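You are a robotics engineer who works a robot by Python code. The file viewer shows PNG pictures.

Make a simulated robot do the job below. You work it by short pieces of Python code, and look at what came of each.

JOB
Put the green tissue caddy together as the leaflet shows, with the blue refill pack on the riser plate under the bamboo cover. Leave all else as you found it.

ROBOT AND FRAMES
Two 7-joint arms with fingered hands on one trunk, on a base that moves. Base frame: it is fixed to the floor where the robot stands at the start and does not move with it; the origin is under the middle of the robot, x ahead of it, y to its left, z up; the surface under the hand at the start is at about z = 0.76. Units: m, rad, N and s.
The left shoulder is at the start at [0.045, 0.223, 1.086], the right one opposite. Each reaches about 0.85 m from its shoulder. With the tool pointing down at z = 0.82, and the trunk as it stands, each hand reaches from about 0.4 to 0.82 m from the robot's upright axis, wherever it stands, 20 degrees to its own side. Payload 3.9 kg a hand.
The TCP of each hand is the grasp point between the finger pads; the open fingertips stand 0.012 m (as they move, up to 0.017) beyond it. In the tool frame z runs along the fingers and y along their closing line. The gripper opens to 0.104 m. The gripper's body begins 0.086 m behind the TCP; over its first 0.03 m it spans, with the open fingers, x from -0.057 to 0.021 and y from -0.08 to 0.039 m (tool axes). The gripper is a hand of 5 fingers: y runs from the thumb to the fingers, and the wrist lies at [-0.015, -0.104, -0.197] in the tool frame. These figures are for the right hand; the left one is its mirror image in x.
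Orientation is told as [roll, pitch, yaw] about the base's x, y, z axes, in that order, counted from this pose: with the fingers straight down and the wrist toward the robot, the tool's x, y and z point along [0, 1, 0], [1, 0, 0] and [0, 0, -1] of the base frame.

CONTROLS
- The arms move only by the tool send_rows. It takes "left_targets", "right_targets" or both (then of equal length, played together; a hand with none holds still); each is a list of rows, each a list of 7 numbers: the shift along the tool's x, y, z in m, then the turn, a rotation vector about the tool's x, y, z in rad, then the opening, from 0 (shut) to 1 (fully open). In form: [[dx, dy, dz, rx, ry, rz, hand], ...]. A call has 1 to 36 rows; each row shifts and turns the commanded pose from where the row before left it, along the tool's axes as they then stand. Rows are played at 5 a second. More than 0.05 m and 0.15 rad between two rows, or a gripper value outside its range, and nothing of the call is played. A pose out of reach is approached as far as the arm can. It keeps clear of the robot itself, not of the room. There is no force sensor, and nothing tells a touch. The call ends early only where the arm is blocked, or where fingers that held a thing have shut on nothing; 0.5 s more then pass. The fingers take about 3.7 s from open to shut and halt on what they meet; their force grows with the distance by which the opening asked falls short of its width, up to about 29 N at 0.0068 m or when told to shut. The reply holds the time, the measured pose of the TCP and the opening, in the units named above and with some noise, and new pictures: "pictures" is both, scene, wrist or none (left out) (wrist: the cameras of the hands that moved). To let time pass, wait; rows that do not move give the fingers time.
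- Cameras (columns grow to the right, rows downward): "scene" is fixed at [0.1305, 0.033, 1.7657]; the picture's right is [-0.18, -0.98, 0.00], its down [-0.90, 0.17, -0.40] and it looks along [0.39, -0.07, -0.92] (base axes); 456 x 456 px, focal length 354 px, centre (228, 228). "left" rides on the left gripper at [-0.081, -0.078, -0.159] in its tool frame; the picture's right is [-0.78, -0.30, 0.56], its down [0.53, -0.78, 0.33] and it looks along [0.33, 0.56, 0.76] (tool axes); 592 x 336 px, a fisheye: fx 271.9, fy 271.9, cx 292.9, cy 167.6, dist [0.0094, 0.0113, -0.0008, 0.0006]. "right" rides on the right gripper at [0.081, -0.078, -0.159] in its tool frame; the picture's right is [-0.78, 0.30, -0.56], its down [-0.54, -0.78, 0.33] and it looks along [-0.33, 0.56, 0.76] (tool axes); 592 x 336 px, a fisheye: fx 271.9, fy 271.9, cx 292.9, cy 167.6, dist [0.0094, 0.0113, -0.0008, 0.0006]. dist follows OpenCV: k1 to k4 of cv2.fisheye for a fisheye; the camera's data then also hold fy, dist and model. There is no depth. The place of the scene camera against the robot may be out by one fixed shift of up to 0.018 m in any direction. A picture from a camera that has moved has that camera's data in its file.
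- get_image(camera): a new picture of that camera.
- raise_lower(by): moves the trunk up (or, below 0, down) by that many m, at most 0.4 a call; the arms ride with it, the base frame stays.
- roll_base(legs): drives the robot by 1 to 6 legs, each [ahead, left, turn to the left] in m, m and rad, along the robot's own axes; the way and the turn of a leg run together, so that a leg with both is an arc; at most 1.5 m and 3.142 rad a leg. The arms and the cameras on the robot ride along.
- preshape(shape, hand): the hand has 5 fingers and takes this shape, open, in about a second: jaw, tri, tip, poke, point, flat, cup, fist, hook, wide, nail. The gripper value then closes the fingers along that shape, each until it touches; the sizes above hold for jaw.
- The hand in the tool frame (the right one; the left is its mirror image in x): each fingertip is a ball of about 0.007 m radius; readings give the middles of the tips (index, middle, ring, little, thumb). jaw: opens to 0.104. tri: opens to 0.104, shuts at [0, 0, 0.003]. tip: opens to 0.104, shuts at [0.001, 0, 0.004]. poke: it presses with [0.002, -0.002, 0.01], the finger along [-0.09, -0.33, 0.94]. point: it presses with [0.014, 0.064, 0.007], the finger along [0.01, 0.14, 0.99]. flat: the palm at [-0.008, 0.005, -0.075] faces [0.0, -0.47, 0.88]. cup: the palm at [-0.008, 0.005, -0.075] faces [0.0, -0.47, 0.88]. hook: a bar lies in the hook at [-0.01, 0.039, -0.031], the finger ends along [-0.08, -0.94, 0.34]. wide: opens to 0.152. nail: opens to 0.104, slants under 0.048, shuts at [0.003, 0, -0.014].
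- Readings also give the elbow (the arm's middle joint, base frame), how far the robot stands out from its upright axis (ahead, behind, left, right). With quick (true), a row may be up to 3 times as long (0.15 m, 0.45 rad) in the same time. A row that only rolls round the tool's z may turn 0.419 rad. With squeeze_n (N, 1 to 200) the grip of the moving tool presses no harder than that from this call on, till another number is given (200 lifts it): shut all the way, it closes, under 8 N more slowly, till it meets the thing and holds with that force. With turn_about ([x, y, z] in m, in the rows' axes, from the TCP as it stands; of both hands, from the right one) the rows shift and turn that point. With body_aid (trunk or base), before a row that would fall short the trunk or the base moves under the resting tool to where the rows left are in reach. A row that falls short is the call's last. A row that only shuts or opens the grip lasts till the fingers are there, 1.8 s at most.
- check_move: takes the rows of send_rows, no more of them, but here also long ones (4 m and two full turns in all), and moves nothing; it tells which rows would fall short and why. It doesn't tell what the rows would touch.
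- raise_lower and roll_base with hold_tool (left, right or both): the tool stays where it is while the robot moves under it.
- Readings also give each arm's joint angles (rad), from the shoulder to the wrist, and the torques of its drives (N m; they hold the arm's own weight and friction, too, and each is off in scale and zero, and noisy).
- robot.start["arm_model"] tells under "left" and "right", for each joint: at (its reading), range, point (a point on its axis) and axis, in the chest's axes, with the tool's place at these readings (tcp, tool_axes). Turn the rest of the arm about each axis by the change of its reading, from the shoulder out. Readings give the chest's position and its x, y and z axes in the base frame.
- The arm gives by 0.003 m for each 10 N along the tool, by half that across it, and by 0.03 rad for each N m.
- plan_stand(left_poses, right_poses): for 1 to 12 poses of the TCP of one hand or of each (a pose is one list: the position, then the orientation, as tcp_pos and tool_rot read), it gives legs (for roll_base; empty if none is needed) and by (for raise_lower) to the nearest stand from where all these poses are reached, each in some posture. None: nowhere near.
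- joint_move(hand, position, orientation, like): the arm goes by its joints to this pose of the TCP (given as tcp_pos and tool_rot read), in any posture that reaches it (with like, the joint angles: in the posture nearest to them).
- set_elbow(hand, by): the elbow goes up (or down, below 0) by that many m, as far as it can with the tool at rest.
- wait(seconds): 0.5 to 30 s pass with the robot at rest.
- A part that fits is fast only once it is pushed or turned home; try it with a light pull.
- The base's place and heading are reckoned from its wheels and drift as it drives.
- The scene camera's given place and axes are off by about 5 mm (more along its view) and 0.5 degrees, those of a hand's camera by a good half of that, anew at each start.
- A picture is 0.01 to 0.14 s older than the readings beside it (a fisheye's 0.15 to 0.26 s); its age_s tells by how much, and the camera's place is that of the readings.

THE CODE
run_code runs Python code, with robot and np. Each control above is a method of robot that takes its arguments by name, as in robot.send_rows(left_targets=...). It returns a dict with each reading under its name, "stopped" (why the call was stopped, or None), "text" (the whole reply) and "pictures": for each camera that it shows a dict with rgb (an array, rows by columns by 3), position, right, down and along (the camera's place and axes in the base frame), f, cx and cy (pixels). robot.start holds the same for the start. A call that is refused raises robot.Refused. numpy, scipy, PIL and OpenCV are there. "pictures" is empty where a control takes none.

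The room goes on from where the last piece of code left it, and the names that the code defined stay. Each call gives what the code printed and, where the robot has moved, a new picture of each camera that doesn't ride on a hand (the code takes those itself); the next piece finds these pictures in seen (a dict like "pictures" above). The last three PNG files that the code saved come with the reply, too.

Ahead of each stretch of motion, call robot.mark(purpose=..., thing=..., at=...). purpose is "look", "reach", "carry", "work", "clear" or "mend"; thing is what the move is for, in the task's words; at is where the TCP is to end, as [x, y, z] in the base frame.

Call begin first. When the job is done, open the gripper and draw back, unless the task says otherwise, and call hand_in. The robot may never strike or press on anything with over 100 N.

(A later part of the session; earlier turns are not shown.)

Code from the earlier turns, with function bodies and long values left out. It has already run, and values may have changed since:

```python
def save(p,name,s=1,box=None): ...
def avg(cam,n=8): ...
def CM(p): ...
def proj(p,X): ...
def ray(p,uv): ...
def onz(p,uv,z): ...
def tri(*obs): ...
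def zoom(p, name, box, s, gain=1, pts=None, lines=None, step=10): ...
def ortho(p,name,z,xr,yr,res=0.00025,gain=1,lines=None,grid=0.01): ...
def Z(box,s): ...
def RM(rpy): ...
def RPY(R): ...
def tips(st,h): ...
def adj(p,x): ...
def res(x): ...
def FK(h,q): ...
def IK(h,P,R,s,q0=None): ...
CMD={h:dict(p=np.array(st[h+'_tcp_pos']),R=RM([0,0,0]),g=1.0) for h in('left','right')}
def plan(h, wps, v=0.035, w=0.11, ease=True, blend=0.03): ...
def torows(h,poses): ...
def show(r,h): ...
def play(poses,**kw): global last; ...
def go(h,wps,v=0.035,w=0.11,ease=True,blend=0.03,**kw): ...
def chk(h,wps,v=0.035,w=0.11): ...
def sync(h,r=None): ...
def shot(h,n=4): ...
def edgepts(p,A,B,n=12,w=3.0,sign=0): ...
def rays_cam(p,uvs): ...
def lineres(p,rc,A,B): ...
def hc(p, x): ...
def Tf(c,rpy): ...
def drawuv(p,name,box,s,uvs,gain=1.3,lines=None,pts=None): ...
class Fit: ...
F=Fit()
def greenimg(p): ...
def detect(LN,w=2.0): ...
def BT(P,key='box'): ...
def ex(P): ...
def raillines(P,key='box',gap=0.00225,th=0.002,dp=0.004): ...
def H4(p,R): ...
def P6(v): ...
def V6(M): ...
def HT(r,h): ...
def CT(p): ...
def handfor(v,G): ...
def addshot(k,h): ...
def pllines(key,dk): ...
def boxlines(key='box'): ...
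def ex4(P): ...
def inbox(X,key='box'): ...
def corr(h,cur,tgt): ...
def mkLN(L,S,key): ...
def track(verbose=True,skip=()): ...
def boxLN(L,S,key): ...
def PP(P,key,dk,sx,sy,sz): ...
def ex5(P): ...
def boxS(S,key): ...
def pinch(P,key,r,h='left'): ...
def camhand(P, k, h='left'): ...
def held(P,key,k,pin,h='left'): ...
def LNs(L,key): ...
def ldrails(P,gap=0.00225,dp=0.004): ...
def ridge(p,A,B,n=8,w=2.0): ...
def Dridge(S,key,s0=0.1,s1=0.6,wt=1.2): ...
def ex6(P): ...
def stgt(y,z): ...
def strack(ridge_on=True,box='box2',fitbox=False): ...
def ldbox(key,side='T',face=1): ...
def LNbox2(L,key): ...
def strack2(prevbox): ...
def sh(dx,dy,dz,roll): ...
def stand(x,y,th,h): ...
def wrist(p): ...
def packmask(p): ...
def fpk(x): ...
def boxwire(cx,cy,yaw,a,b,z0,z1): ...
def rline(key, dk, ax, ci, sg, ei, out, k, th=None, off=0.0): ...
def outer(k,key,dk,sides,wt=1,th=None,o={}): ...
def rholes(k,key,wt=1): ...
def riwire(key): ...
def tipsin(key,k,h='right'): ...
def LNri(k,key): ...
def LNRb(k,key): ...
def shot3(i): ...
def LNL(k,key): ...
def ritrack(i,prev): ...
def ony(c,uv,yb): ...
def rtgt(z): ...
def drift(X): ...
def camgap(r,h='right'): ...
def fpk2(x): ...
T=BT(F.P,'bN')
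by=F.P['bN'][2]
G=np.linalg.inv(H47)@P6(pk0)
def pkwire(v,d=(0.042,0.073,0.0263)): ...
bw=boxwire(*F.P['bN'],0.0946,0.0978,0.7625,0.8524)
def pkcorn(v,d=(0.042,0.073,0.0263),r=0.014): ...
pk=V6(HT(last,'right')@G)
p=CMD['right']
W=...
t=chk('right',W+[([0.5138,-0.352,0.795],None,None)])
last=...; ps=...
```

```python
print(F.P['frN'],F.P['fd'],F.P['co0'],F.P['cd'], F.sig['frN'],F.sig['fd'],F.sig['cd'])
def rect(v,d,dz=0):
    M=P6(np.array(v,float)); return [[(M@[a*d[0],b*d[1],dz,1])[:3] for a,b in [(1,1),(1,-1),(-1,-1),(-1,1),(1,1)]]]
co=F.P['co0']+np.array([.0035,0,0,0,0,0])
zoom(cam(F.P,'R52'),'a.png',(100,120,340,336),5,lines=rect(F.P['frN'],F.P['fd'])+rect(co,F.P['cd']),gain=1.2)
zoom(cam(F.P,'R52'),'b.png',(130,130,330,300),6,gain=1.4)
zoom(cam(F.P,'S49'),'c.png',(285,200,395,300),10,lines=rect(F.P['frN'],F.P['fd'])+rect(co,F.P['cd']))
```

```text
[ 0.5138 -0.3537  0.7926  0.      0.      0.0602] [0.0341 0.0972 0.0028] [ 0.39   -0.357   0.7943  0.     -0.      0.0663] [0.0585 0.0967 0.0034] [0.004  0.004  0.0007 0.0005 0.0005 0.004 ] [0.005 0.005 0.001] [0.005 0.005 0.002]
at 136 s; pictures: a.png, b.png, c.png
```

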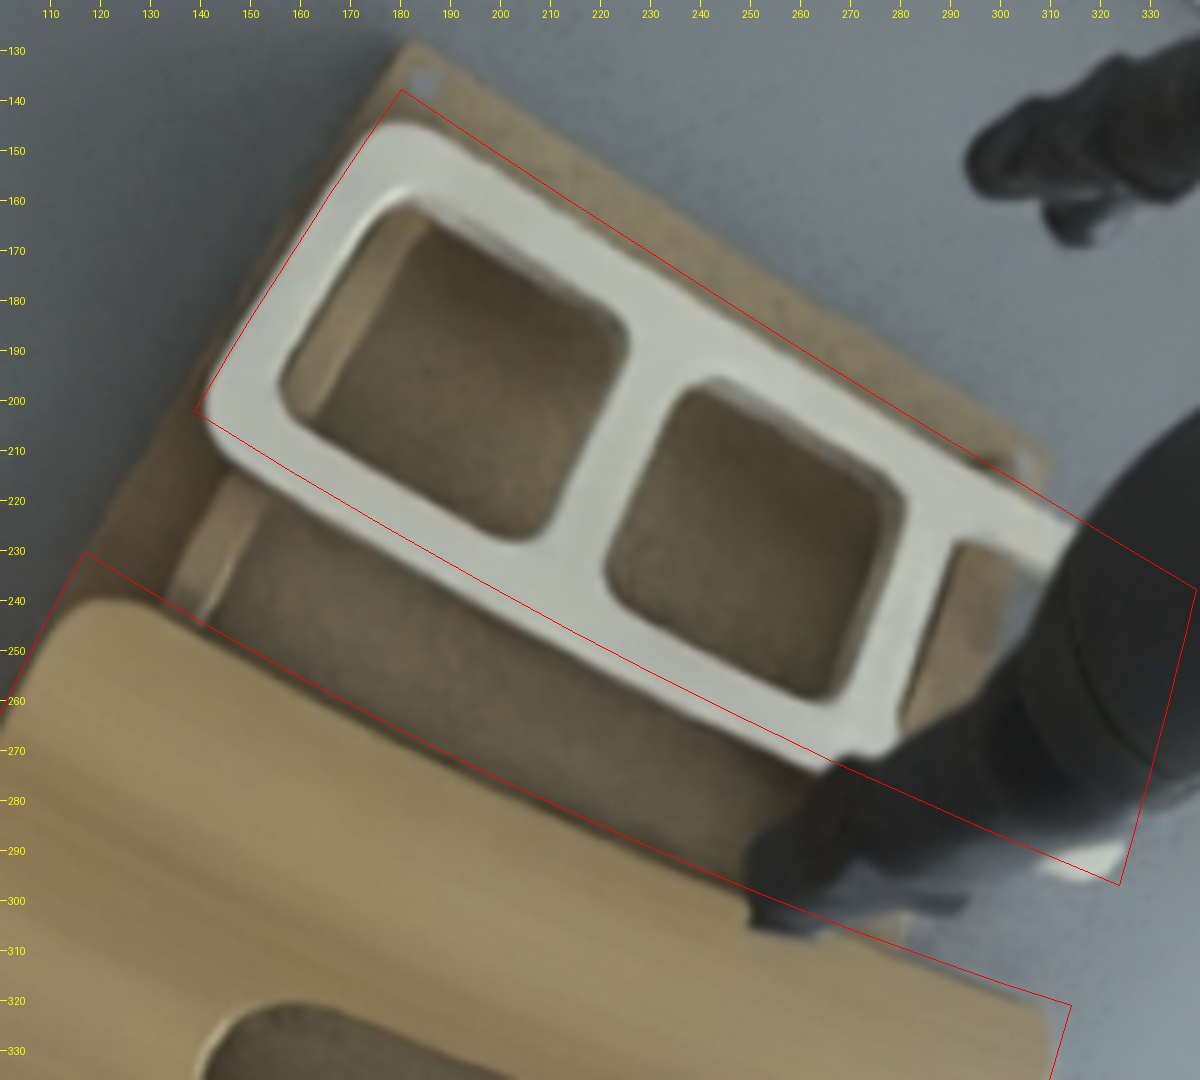

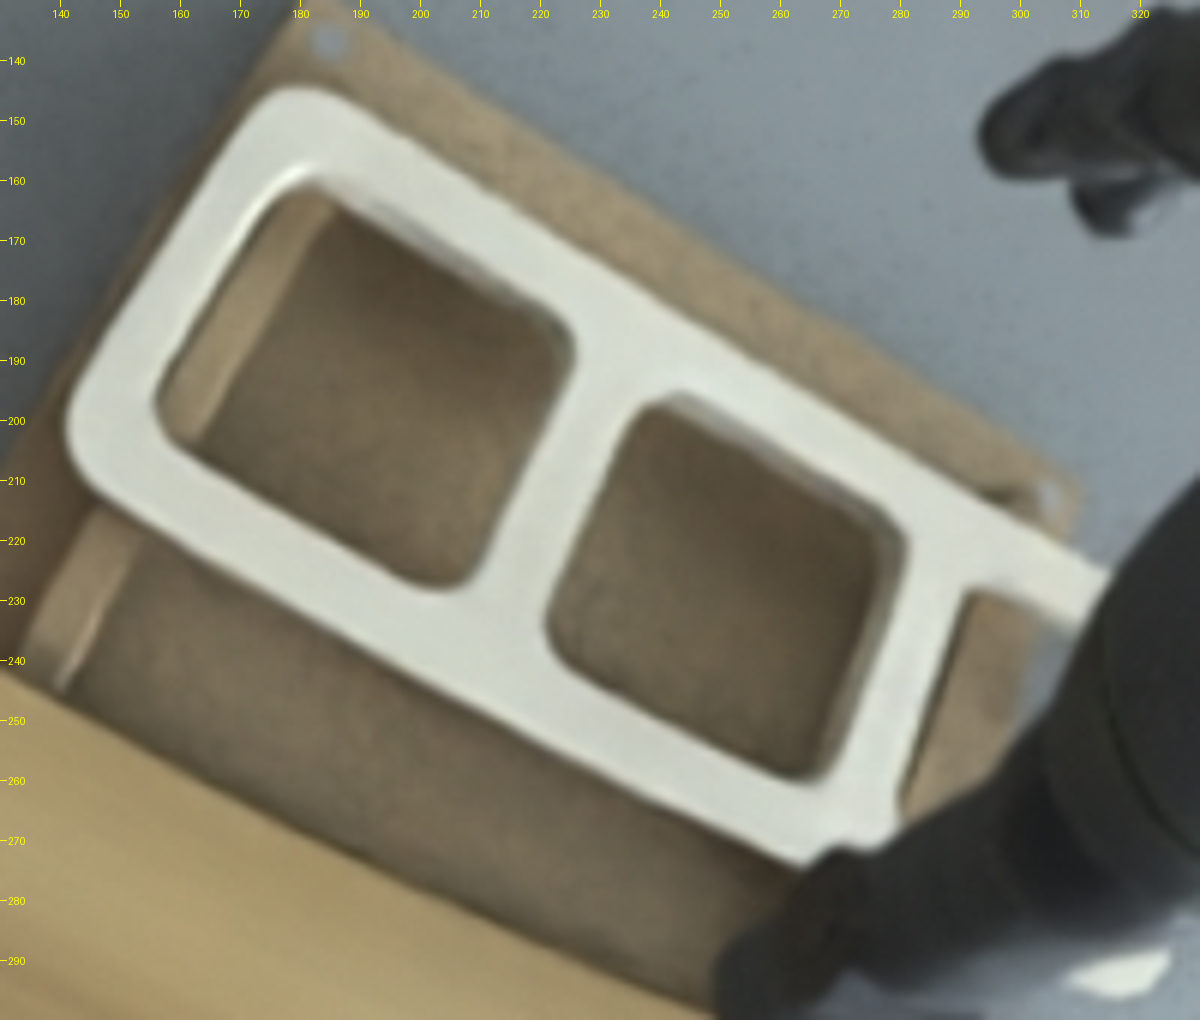

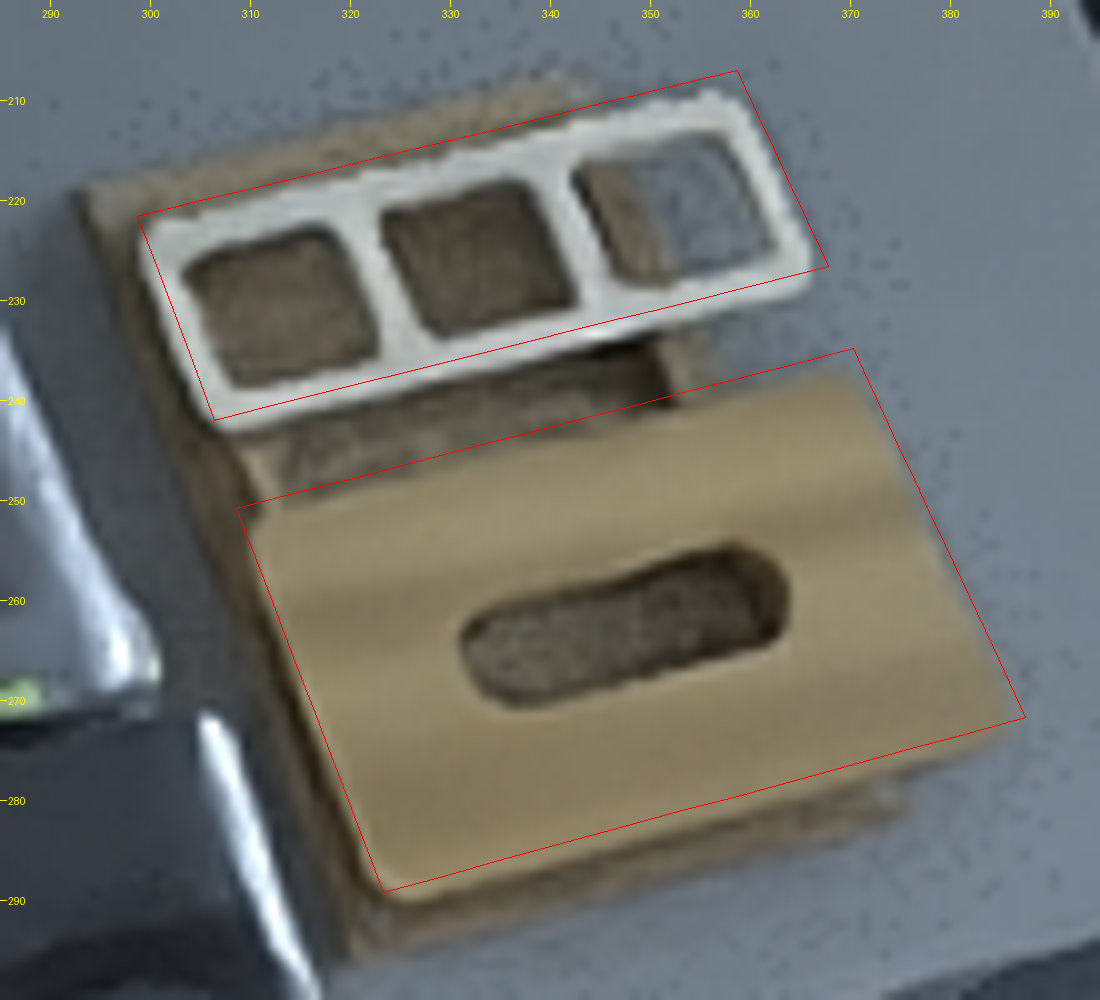

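```python
F.add('fr2',np.array([0.5112,-0.352,0.7927,0,0,0.060]),[.004,.004,.002,.0005,.0005,.02])
F.add('co2',np.array([0.391,-0.357,0.7943,0,0,0.064]),[.004,.004,.002,.0005,.0005,.02])
F.sig['fd']=np.array([.001,.001,.001]);F.sig['cd']=np.array([.001,.001,.001])
LN=outer('R52','fr2','fd',[('+x',.2,.92),('-x',.42,.92),('+y',.2,.8)])+outer('S49','fr2','fd',['+x','-x',('+y',.2,.8),('-y',.2,.8)],wt=.7)+outer('R48','fr2','fd',[('+x',.68,.92),('+y',.5,.8)])
LN+=outer('R52','co2','cd',[('+x',.42,.92),('+x',.08,.2),('+y',.4,.88)])+outer('S49','co2','cd',['+x','-x',('+y',.2,.8),('-y',.2,.8)],wt=.7)
for w in (2.5,1.5):
    D=detect(LN,w); F.solve(mkres(D),['fr2','co2','fd','cd','nR52','nR48'])
report(D); print(F.P['fr2'],F.P['fd'],F.P['co2'],F.P['cd'],F.P['nR52'],F.P['nR48'])
ortho(cam(F.P,'R52'),'a.png',F.P['fr2'][2],(0.43,0.57),(-0.46,-0.24),res=0.0002,gain=1.3,lines=rect(F.P['fr2'],F.P['fd'])+rect(F.P['co2'],F.P['cd']))
zoom(cam(F.P,'R52'),'b.png',(200,0,470,135),4.5,gain=1.4)
```

```text
0:R52 n10 -0.01/0.12; 1:R52 n10 0.02/0.15; 2:R52 n10 -0.02/0.12; 3:S49 n10 -0.27/0.14; 4:S49 n10 -0.14/0.15; 5:S49 n10 -0.07/0.10; 6:S49 n10 -0.32/0.09; 7:R48 n10 0.04/0.07; 8:R48 n10 0.07/0.09; 9:R52 n10 0.02/0.13; 10:R52 n10 0.07/0.75; 11:R52 n10 0.08/0.15; 12:S49 n10 -0.44/0.26; 13:S49 n10 0.20/0.07; 14:S49 n10 -0.10/0.09; 15:S49 n10 -0.53/0.12; 
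[ 0.5111 -0.3526  0.7907  0.      0.      0.061 ] [0.0344 0.0976 0.0031] [ 0.3903 -0.3578  0.792   0.      0.      0.0676] [0.0593 0.0971 0.004 ] [-0.0006 -0.     -0.0005 -0.0004 -0.0005  0.0007] [-0.0007 -0.0001 -0.0005 -0.0002 -0.0007  0.0004]
at 136 s; pictures: a.png, b.png
```

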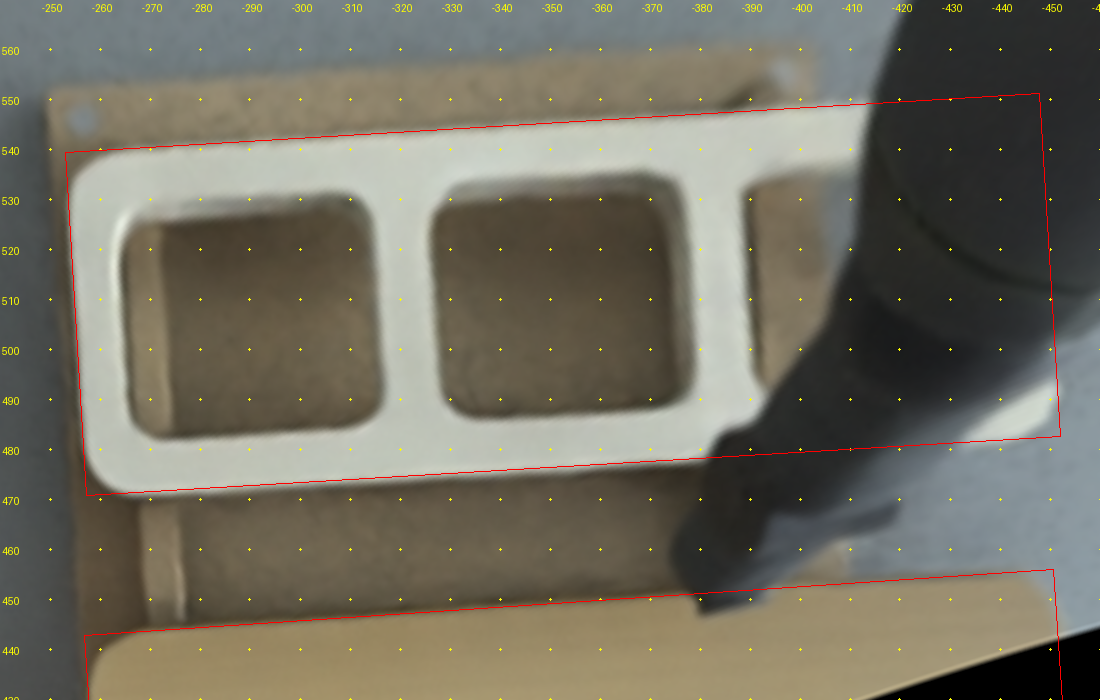

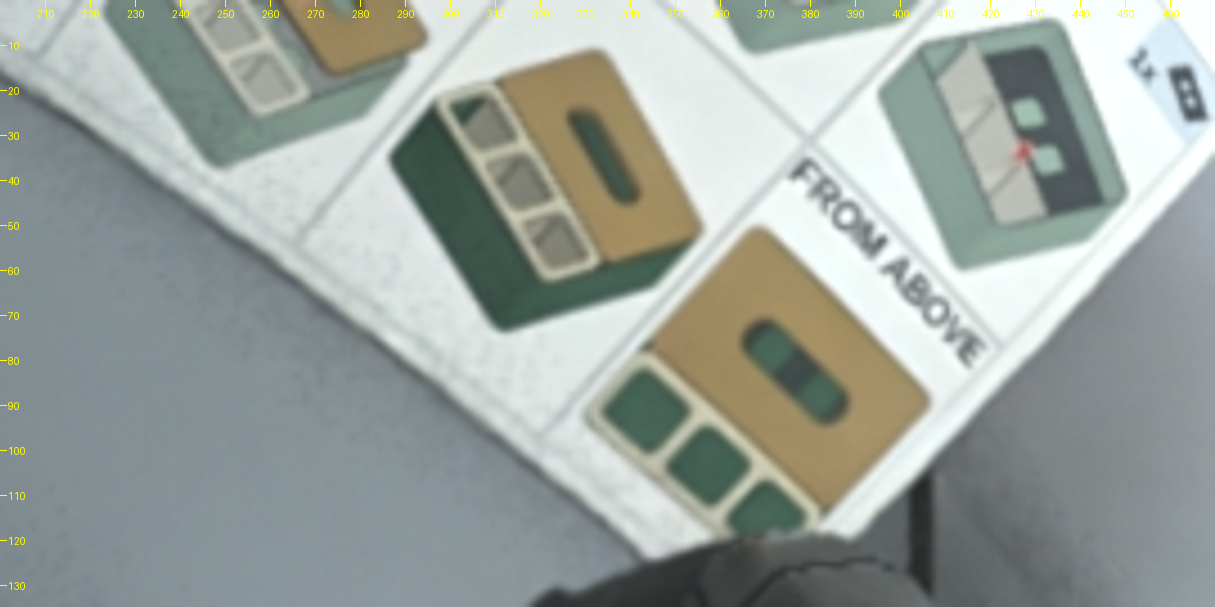

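```python
ps=plan('right',[([0.5115,-0.3526,0.82],[0,0,0.061],0.78),([0.5115,-0.3526,0.7945],[0,0,0.061],0.78)],v=0.011)
ps=[(a,b,0.78) for a,b,c in ps]
r=play({'right':ps+[ps[-1]]},squeeze_n=8)
print(tips(r,'right'))
shot3(53)
zoom(cam(F.P,'R53'),'a.png',(110,80,400,336),4,lines=rect(F.P['fr2'],F.P['fd'])+rect(F.P['co2'],F.P['cd']),gain=1.2,pts=tips(r,'right'))
```

```text
right t 140.4 stop None pos [0.5123, -0.3515, 0.7929] rot [0.001, -0.003, 0.057] w 0.0836 | err mm [ 0.8  1.1 -1.6] tq [-2.96, -2.24, 5.75, 2.15, -0.03, 0.55, 0.12]
[[ 0.5629 -0.3404  0.7884]
 [ 0.5576 -0.3576  0.789 ]
 [ 0.5064 -0.3773  0.8488]
 [ 0.506  -0.3883  0.8557]
 [ 0.4687 -0.3538  0.7888]]
at 140 s; pictures: scene, a.png
```

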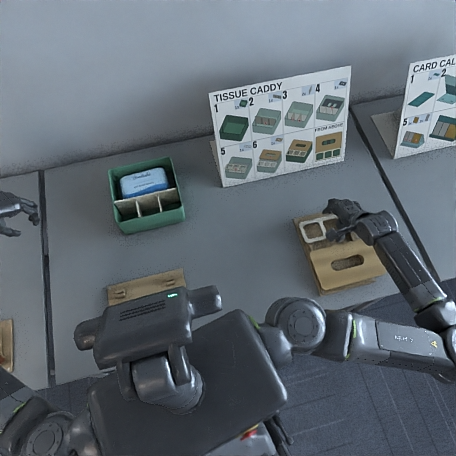

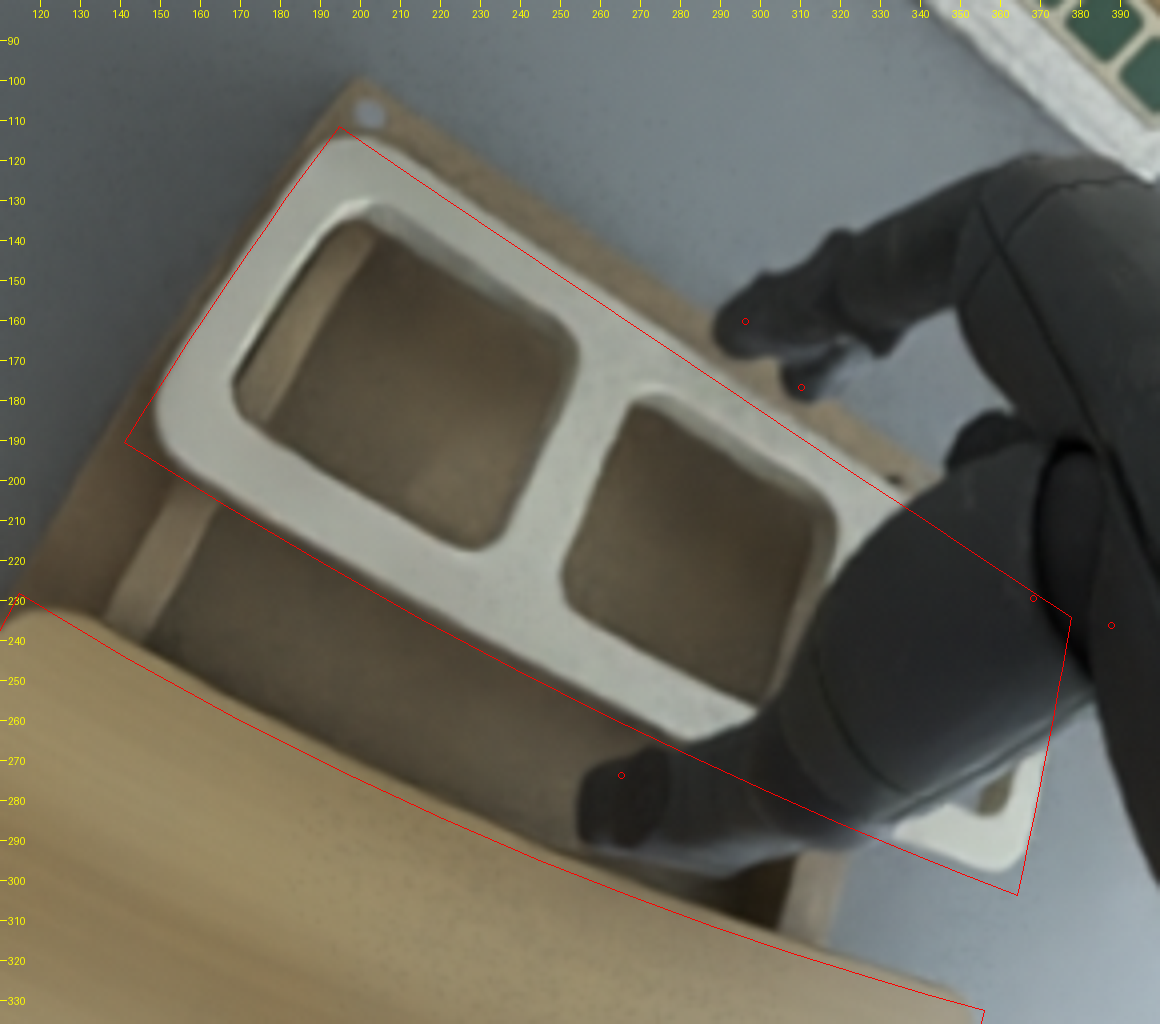

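```python
s=IM['R53']['st']; print(s['right_tcp_pos'],s['right_tool_rot']); print(tips(s,'right'))
LN2=LN+outer('R53','fr2','fd',[('+x',.3,.92),('-x',.55,.92),('+y',.2,.8),('-x',.07,.18),('-y',.2,.4)])+outer('R53','co2','cd',[('+x',.55,.92),('+x',.1,.2)])
for w in (4,2,1.5):
    D=detect(LN2,w); F.solve(mkres(D),['fr2','co2','fd','cd','nR52','nR48','nR53'])
report(D); print(F.P['fr2'],F.P['fd'],F.P['co2'],F.P['cd'],F.P['nR52'],F.P['nR48'],F.P['nR53'])
print(V6(np.linalg.inv(camhand(F.P,'R53','right'))@P6(F.P['fr2'])))
```

```text
[0.5123, -0.3515, 0.7929] [0.001, -0.003, 0.057]
[[ 0.5629 -0.3404  0.7884]
 [ 0.5576 -0.3576  0.789 ]
 [ 0.5064 -0.3773  0.8488]
 [ 0.506  -0.3883  0.8557]
 [ 0.4687 -0.3538  0.7888]]
0:R52 n10 0.09/0.09; 1:R52 n10 -0.32/0.14; 2:R52 n10 0.00/0.12; 3:S49 n10 -0.45/0.13; 4:S49 n10 -0.46/0.16; 5:S49 n10 -0.11/0.12; 6:S49 n10 -0.25/0.09; 7:R48 n10 0.02/0.07; 8:R48 n10 0.08/0.09; 9:R52 n10 0.15/0.12; 10:R52 n10 0.18/0.75; 11:R52 n10 0.06/0.15; 12:S49 n10 -0.57/0.25; 13:S49 n10 0.16/0.10; 14:S49 n10 -0.03/0.10; 15:S49 n10 -0.51/0.13; 16:R53 n10 -0.07/0.20; 17:R53 n10 0.33/0.33; 18:R53 n10 -0.02/0.15; 19:R53 n10 -0.01/0.43; 20:R53 n10 -0.03/0.18; 21:R53 n10 -0.06/0.20; 22:R53 n10 -0.04/0.66; 
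[ 0.5116 -0.3523  0.7911  0.      0.      0.062 ] [0.0341 0.0975 0.0028] [ 0.3906 -0.3577  0.7919  0.      0.      0.0675] [0.0595 0.0971 0.004 ] [-0.0005 -0.0005 -0.0003 -0.0001 -0.0004  0.0009] [-0.0007 -0.0003 -0.0004 -0.     -0.0006  0.0005] [-0.0004  0.0016 -0.0005 -0.0012 -0.0002 -0.0003]
[-0.0007 -0.0002  0.002  -3.1414 -0.0006  1.5644]
at 140 s; pictures: none, as the robot has not moved
```

```python
p=CMD['right']
r=play({'right':[(p['p'],p['R'],0.5)]*2},squeeze_n=8)
print(r['right_fingertips'])
shot3(54)
zoom(cam(F.P,'R54'),'a.png',(110,80,400,336),4,lines=rect(F.P['fr2'],F.P['fd']),gain=1.2,pts=tips(r,'right'))
if 0.06<r['right_gripper_width']<0.072:
    robot.mark(purpose='carry',thing='white three-window frame',at=[0.652,0.178,0.858])
    ps=plan('right',[([0.5115,-0.3526,0.812],None,None),([0.517,-0.335,0.84],None,None)],v=0.013,blend=0.01)
    r=play({'right':ps+[ps[-1]]}); print(r['right_fingertips'])
    shot3(55)
    zoom(cam(F.P,'R55'),'b.png',(110,80,400,336),4,gain=1.2,pts=tips(r,'right'))
    zoom(cam(F.P,'S55'),'c.png',(285,180,395,280),8)
```

```text
right t 142.3 stop None pos [0.5124, -0.3516, 0.7932] rot [-0.001, -0.003, 0.057] w 0.0637 | err mm [ 0.9  1.  -1.3] tq [-3.62, -2.5, 5.6, 2.11, 0.01, 0.4, 0.13]
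[[0.0093, 0.04, 0.0042], [-0.0093, 0.0406, 0.0043], [-0.0242, -0.0072, -0.062], [-0.0369, -0.0085, -0.0694], [-0.0006, -0.0402, 0.0025]]
right t 143.8 stop stopped in row 6 (right hand): the held thing left the tool; the commanded pose is now the measured one pos [0.5168, -0.3353, 0.8377] rot [-0.001, -0.003, 0.057] w 0.05 | err mm [-0.2 -0.3 -2.3] tq [-3.5, -2.44, 5.75, 1.68, 0.0, 0.46, 0.05]
t: 143.8
left_tcp_pos: [0.5881, 0.467, 0.9615]
left_tool_rot: [-0.003, 0.001, -0.918]
left_gripper_width: 0.0311
left_shape: tri
left_fingertips: [[-0.0084, 0.0222, 0.0037], [0.0087, 0.0211, 0.004], [0.0252, -0.0069, -0.0557], [0.0363, -0.0083, -0.0617], [-0.0001, -0.0232, 0.0027]]
left_joint angles: [1.285, 0.648, -0.585, 1.41, 1.48, -1.676, -0.611]
left_joint torques: [11.17, 2.96, 6.98, 1.92, 0.4, 0.61, 0.08]
left_elbow: [0.2835, 0.5787, 0.9907]
right_tcp_pos: [0.5168, -0.3353, 0.8377]
right_tool_rot: [-0.001, -0.003, 0.057]
right_gripper_width: 0.05
right_shape: tri
right_fingertips: [[0.0083, 0.0337, 0.0037], [-0.0092, 0.0327, 0.004], [-0.0253, -0.007, -0.0591], [-0.0359, -0.0074, -0.0644], [0.0006, -0.0325, 0.0026]]
right_joint angles: [1.934, 2.26, -1.85, 2.194, 1.257, -0.949, 0.223]
right_joint torques: [-3.5, -2.44, 5.75, 1.68, 0.0, 0.46, 0.05]
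right_elbow: [0.1136, -0.4062, 1.0341]
right joints allow a turn about the tool's z of: [1.92, -3.142]
trunk travel left (down, up): [-0.206, 0.185]
robot x, y, heading: [0.1122, 0.0987, 0.281]
stands out: [0.626, 0.413, 0.489, 0.598]
chest position: [0.1184, 0.1021, 1.09]
chest axes: [[0.9528, 0.2775, -0.123], [-0.2795, 0.9601, 0.0009], [0.1184, 0.0336, 0.9924]]
stopped in row 6 (right hand): the held thing left the tool; the commanded pose is now the measured one
[[0.0083, 0.0337, 0.0037], [-0.0092, 0.0327, 0.004], [-0.0253, -0.007, -0.0591], [-0.0359, -0.0074, -0.0644], [0.0006, -0.0325, 0.0026]]
at 144 s; pictures: scene, a.png, b.png, c.png
```

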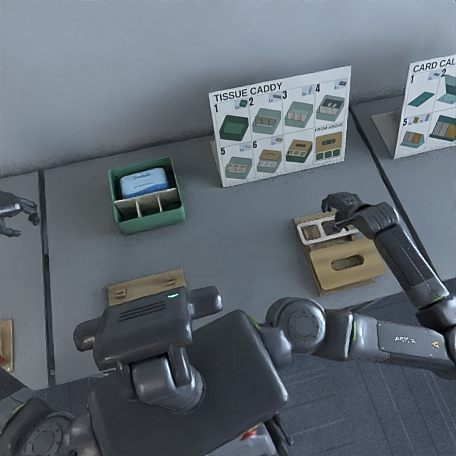

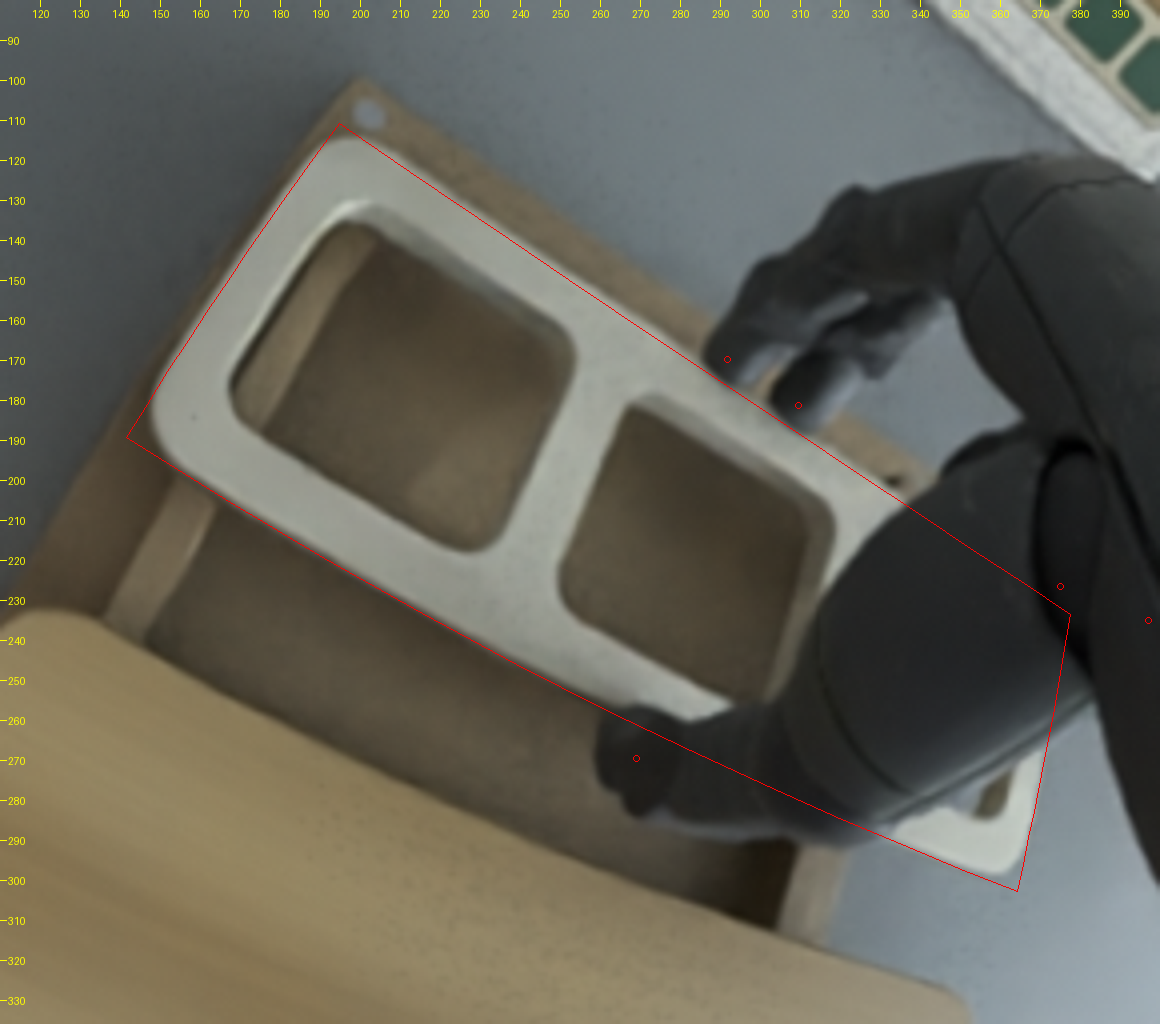

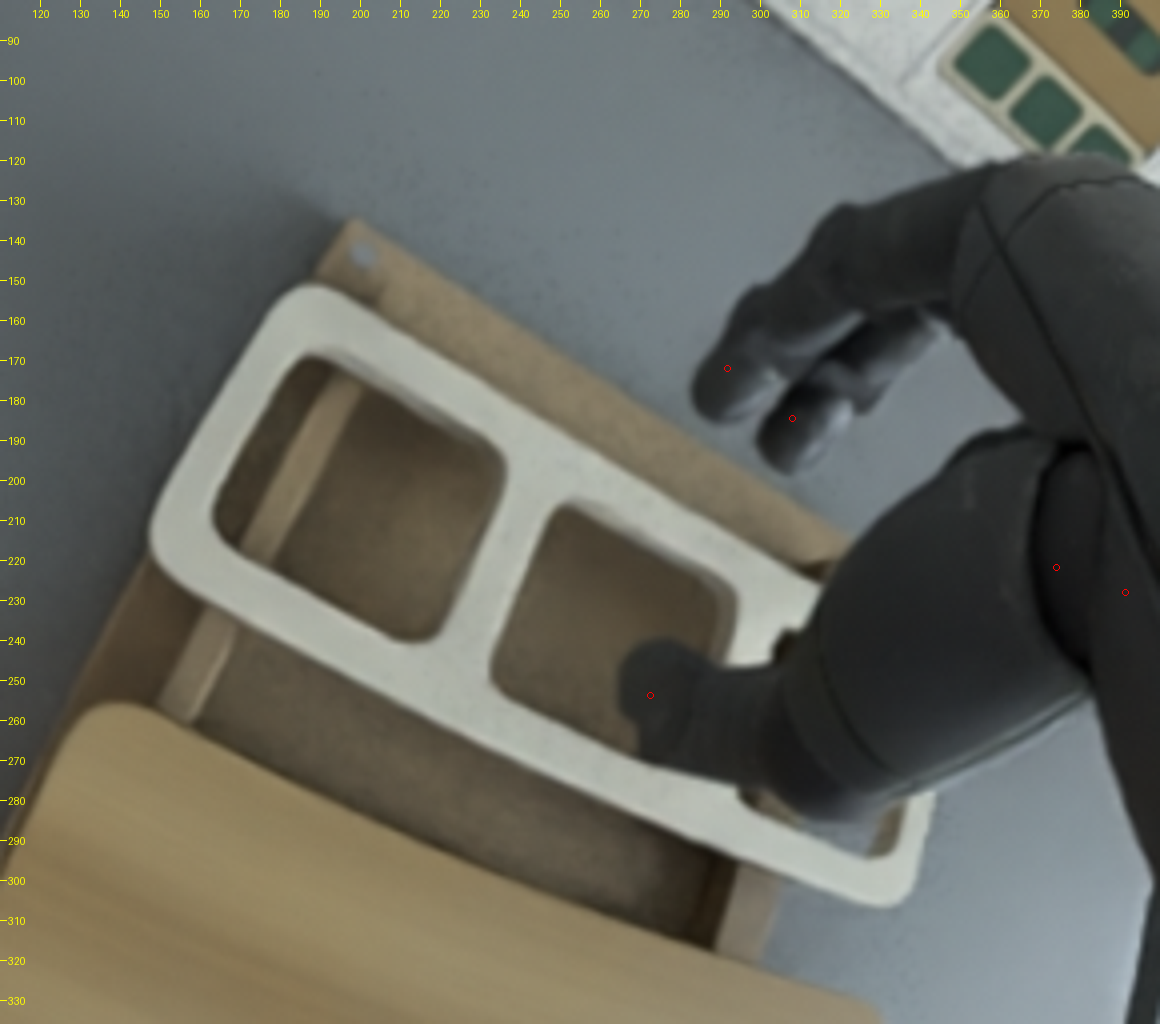

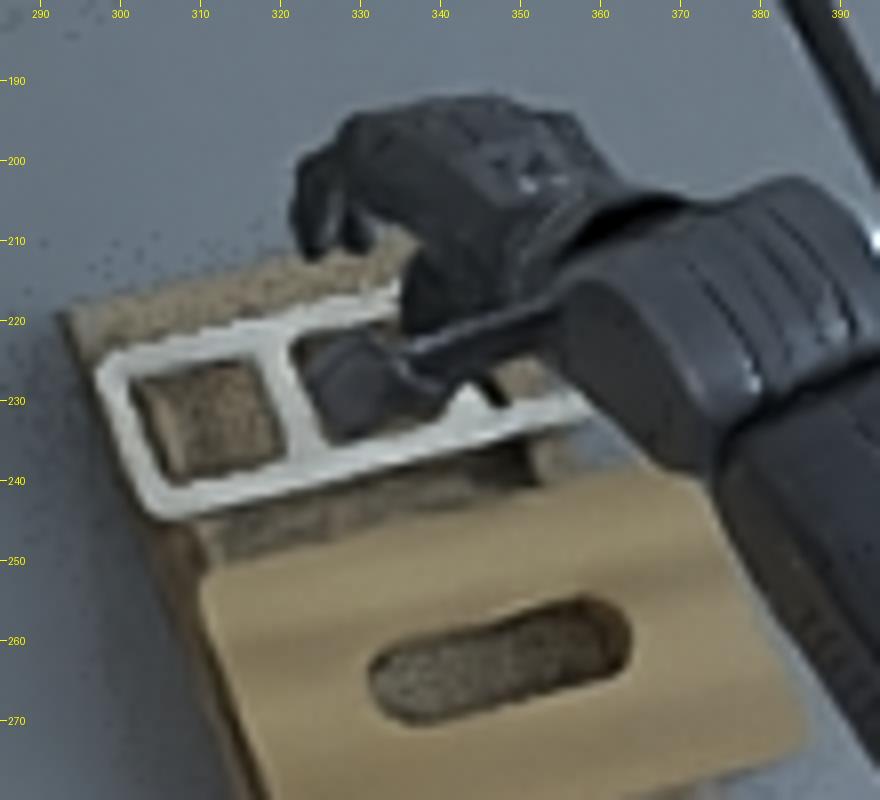

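```python
sync('right'); CMD['right']['g']=0.5
F.add('fr3',F.P['fr2']+np.array([-0.004,0.008,0,0,0,0]),[.004,.004,.002,.0005,.0005,.03])
LN3=outer('R55','fr3','fd',[('+x',.3,.92),('-x',.1,.92),('+y',.2,.8),('-y',.2,.45)])+outer('S55','fr3','fd',[('+x',.42,.9),('-x',.2,.9),('+y',.2,.8)],wt=.7)+outer('R55','co2','cd',[('+x',.15,.92),('+y',.6,.88)])
for w in (5,2.5,1.5):
    D=detect(LN3,w); F.solve(mkres(D),['fr3','nR55'])
report(D); print(F.P['fr3'],F.P['nR55'])
ortho(cam(F.P,'R55'),'a.png',F.P['fr3'][2],(0.43,0.57),(-0.46,-0.24),res=0.0002,gain=1.3,lines=rect(F.P['fr3'],F.P['fd'])+rect(F.P['co2'],F.P['cd']))
import matplotlib; matplotlib.use('Agg')
```

```text
0:R55 n10 0.24/0.14; 1:R55 n10 -0.08/0.17; 2:R55 n10 0.05/0.10; 3:R55 n10 -0.04/0.09; 4:S55 n10 -0.45/0.17; 5:S55 n10 -0.53/0.18; 6:S55 n10 -0.25/0.11; 7:R55 n10 -0.11/0.27; 8:R55 n10 0.01/0.17; 
[ 0.5072 -0.3445  0.7917  0.     -0.      0.0664] [-0.0008 -0.0001  0.0003 -0.0002 -0.0006  0.0002]
Traceback (most recent call last):
  File "code82", line 8, in <module>
    import matplotlib; matplotlib.use('Agg')
    ^^^^^^^^^^^^^^^^^
ModuleNotFoundError: No module named 'matplotlib'
at 144 s; pictures: a.png
```

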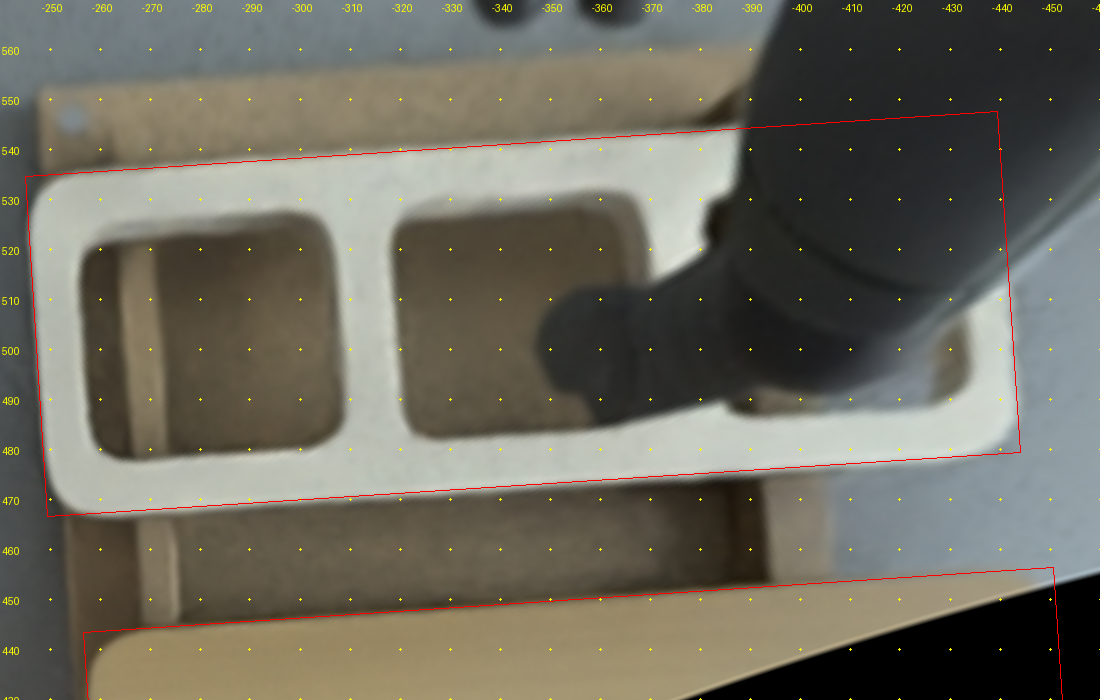

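```python
def stretch(k,name,box,s,lo,hi,pts=None,lines=None):
    c=dict(cam(F.P,k)); c['rgb']=(np.asarray(c['rgb']).astype(float)-lo)/(hi-lo)*255; zoom(c,name,box,s,pts=pts,lines=lines)
stretch('R53','a.png',(140,105,340,275),6,70,190)
stretch('R54','b.png',(230,115,400,305),6,5,120,pts=tips(IM['R54']['st'],'right'))
stretch('R55','c.png',(230,115,400,305),6,5,120,pts=tips(IM['R55']['st'],'right'))
for k in IM:
    if k[0]=='R':
        s=IM[k]['st']; print(k,s['right_tcp_pos'],s['right_tool_rot'],s['right_gripper_width'],s['right_shape'])
```

```text
R0 [0.3751, -0.3296, 0.9716] [0.001, -0.001, 0.001] 0.1038 jaw
R27 [0.3724, -0.3314, 1.0511] [0.003, -0.002, 0.001] 0.1038 jaw
R29 [0.4442, -0.1671, 0.9301] [-0.102, 0.002, 0.062] 0.102 tri
R30 [0.4447, -0.1673, 0.8514] [-0.099, -0.002, 0.06] 0.102 tri
R31 [0.4442, -0.1683, 0.796] [-0.102, 0.003, 0.069] 0.0307 tri
R32 [0.4441, -0.1656, 0.7767] [-0.1, 0.002, 0.069] 0.0182 tri
R33 [0.5764, -0.096, 0.9025] [-0.096, 0.001, 1.36] 0.0167 tri
R34 [0.6919, 0.1694, 0.9031] [-0.097, -0.001, 1.641] 0.017 tri
R35 [0.7466, 0.1864, 0.8748] [-0.115, 0.002, 1.617] 0.0166 tri
R36 [0.7477, 0.1862, 0.8576] [-0.09, -0.032, 1.659] 0.0163 tri
R37 [0.7468, 0.1855, 0.834] [-0.107, -0.038, 1.639] 0.0163 tri
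R38 [0.7463, 0.187, 0.7819] [-0.109, -0.039, 1.639] 0.0163 tri
R39 [0.6639, -0.3171, 0.883] [-0.003, 0.005, 1.617] 0.1504 wide
R40 [0.6645, -0.3172, 0.8813] [-0.002, 0.002, 1.618] 0.1514 wide
R41 [0.663, -0.3164, 0.8038] [0.001, 0.001, 1.627] 0.1514 wide
R42 [0.664, -0.3174, 0.7868] [-0.004, 0.017, 1.625] 0.1514 wide
R43 [0.6647, -0.3181, 0.7903] [-0.002, 0.013, 1.625] 0.1458 wide
R44 [0.6581, -0.3191, 0.8263] [0.002, 0.002, 1.628] 0.1249 wide
R45 [0.6663, -0.3348, 0.8441] [0.004, 0.0, 0.055] 0.0966 jaw
R46 [0.6663, -0.3348, 0.8441] [0.004, 0.0, 0.055] 0.0966 jaw
R47 [0.6665, -0.3363, 0.802] [0.004, 0.0, 0.055] 0.0785 jaw
R48 [0.6497, -0.3293, 0.8595] [0.004, 0.0, 0.055] 0.0776 jaw
R49 [0.7488, 0.1658, 0.9464] [-0.446, -0.003, 0.075] 0.0776 jaw
R50 [0.7468, 0.1825, 0.8653] [-0.556, -0.002, 0.074] 0.0776 jaw
R51 [0.7455, 0.1843, 0.86] [-0.542, -0.007, 0.074] 0.0857 jaw
R52 [0.5129, -0.3517, 0.8504] [-0.001, -0.003, 0.057] 0.098 tri
R53 [0.5123, -0.3515, 0.7929] [0.001, -0.003, 0.057] 0.0836 tri
R54 [0.5124, -0.3516, 0.7932] [-0.001, -0.003, 0.057] 0.0637 tri
R55 [0.5168, -0.3353, 0.8377] [-0.001, -0.003, 0.057] 0.05 tri
at 144 s; pictures: a.png, b.png, c.png
```

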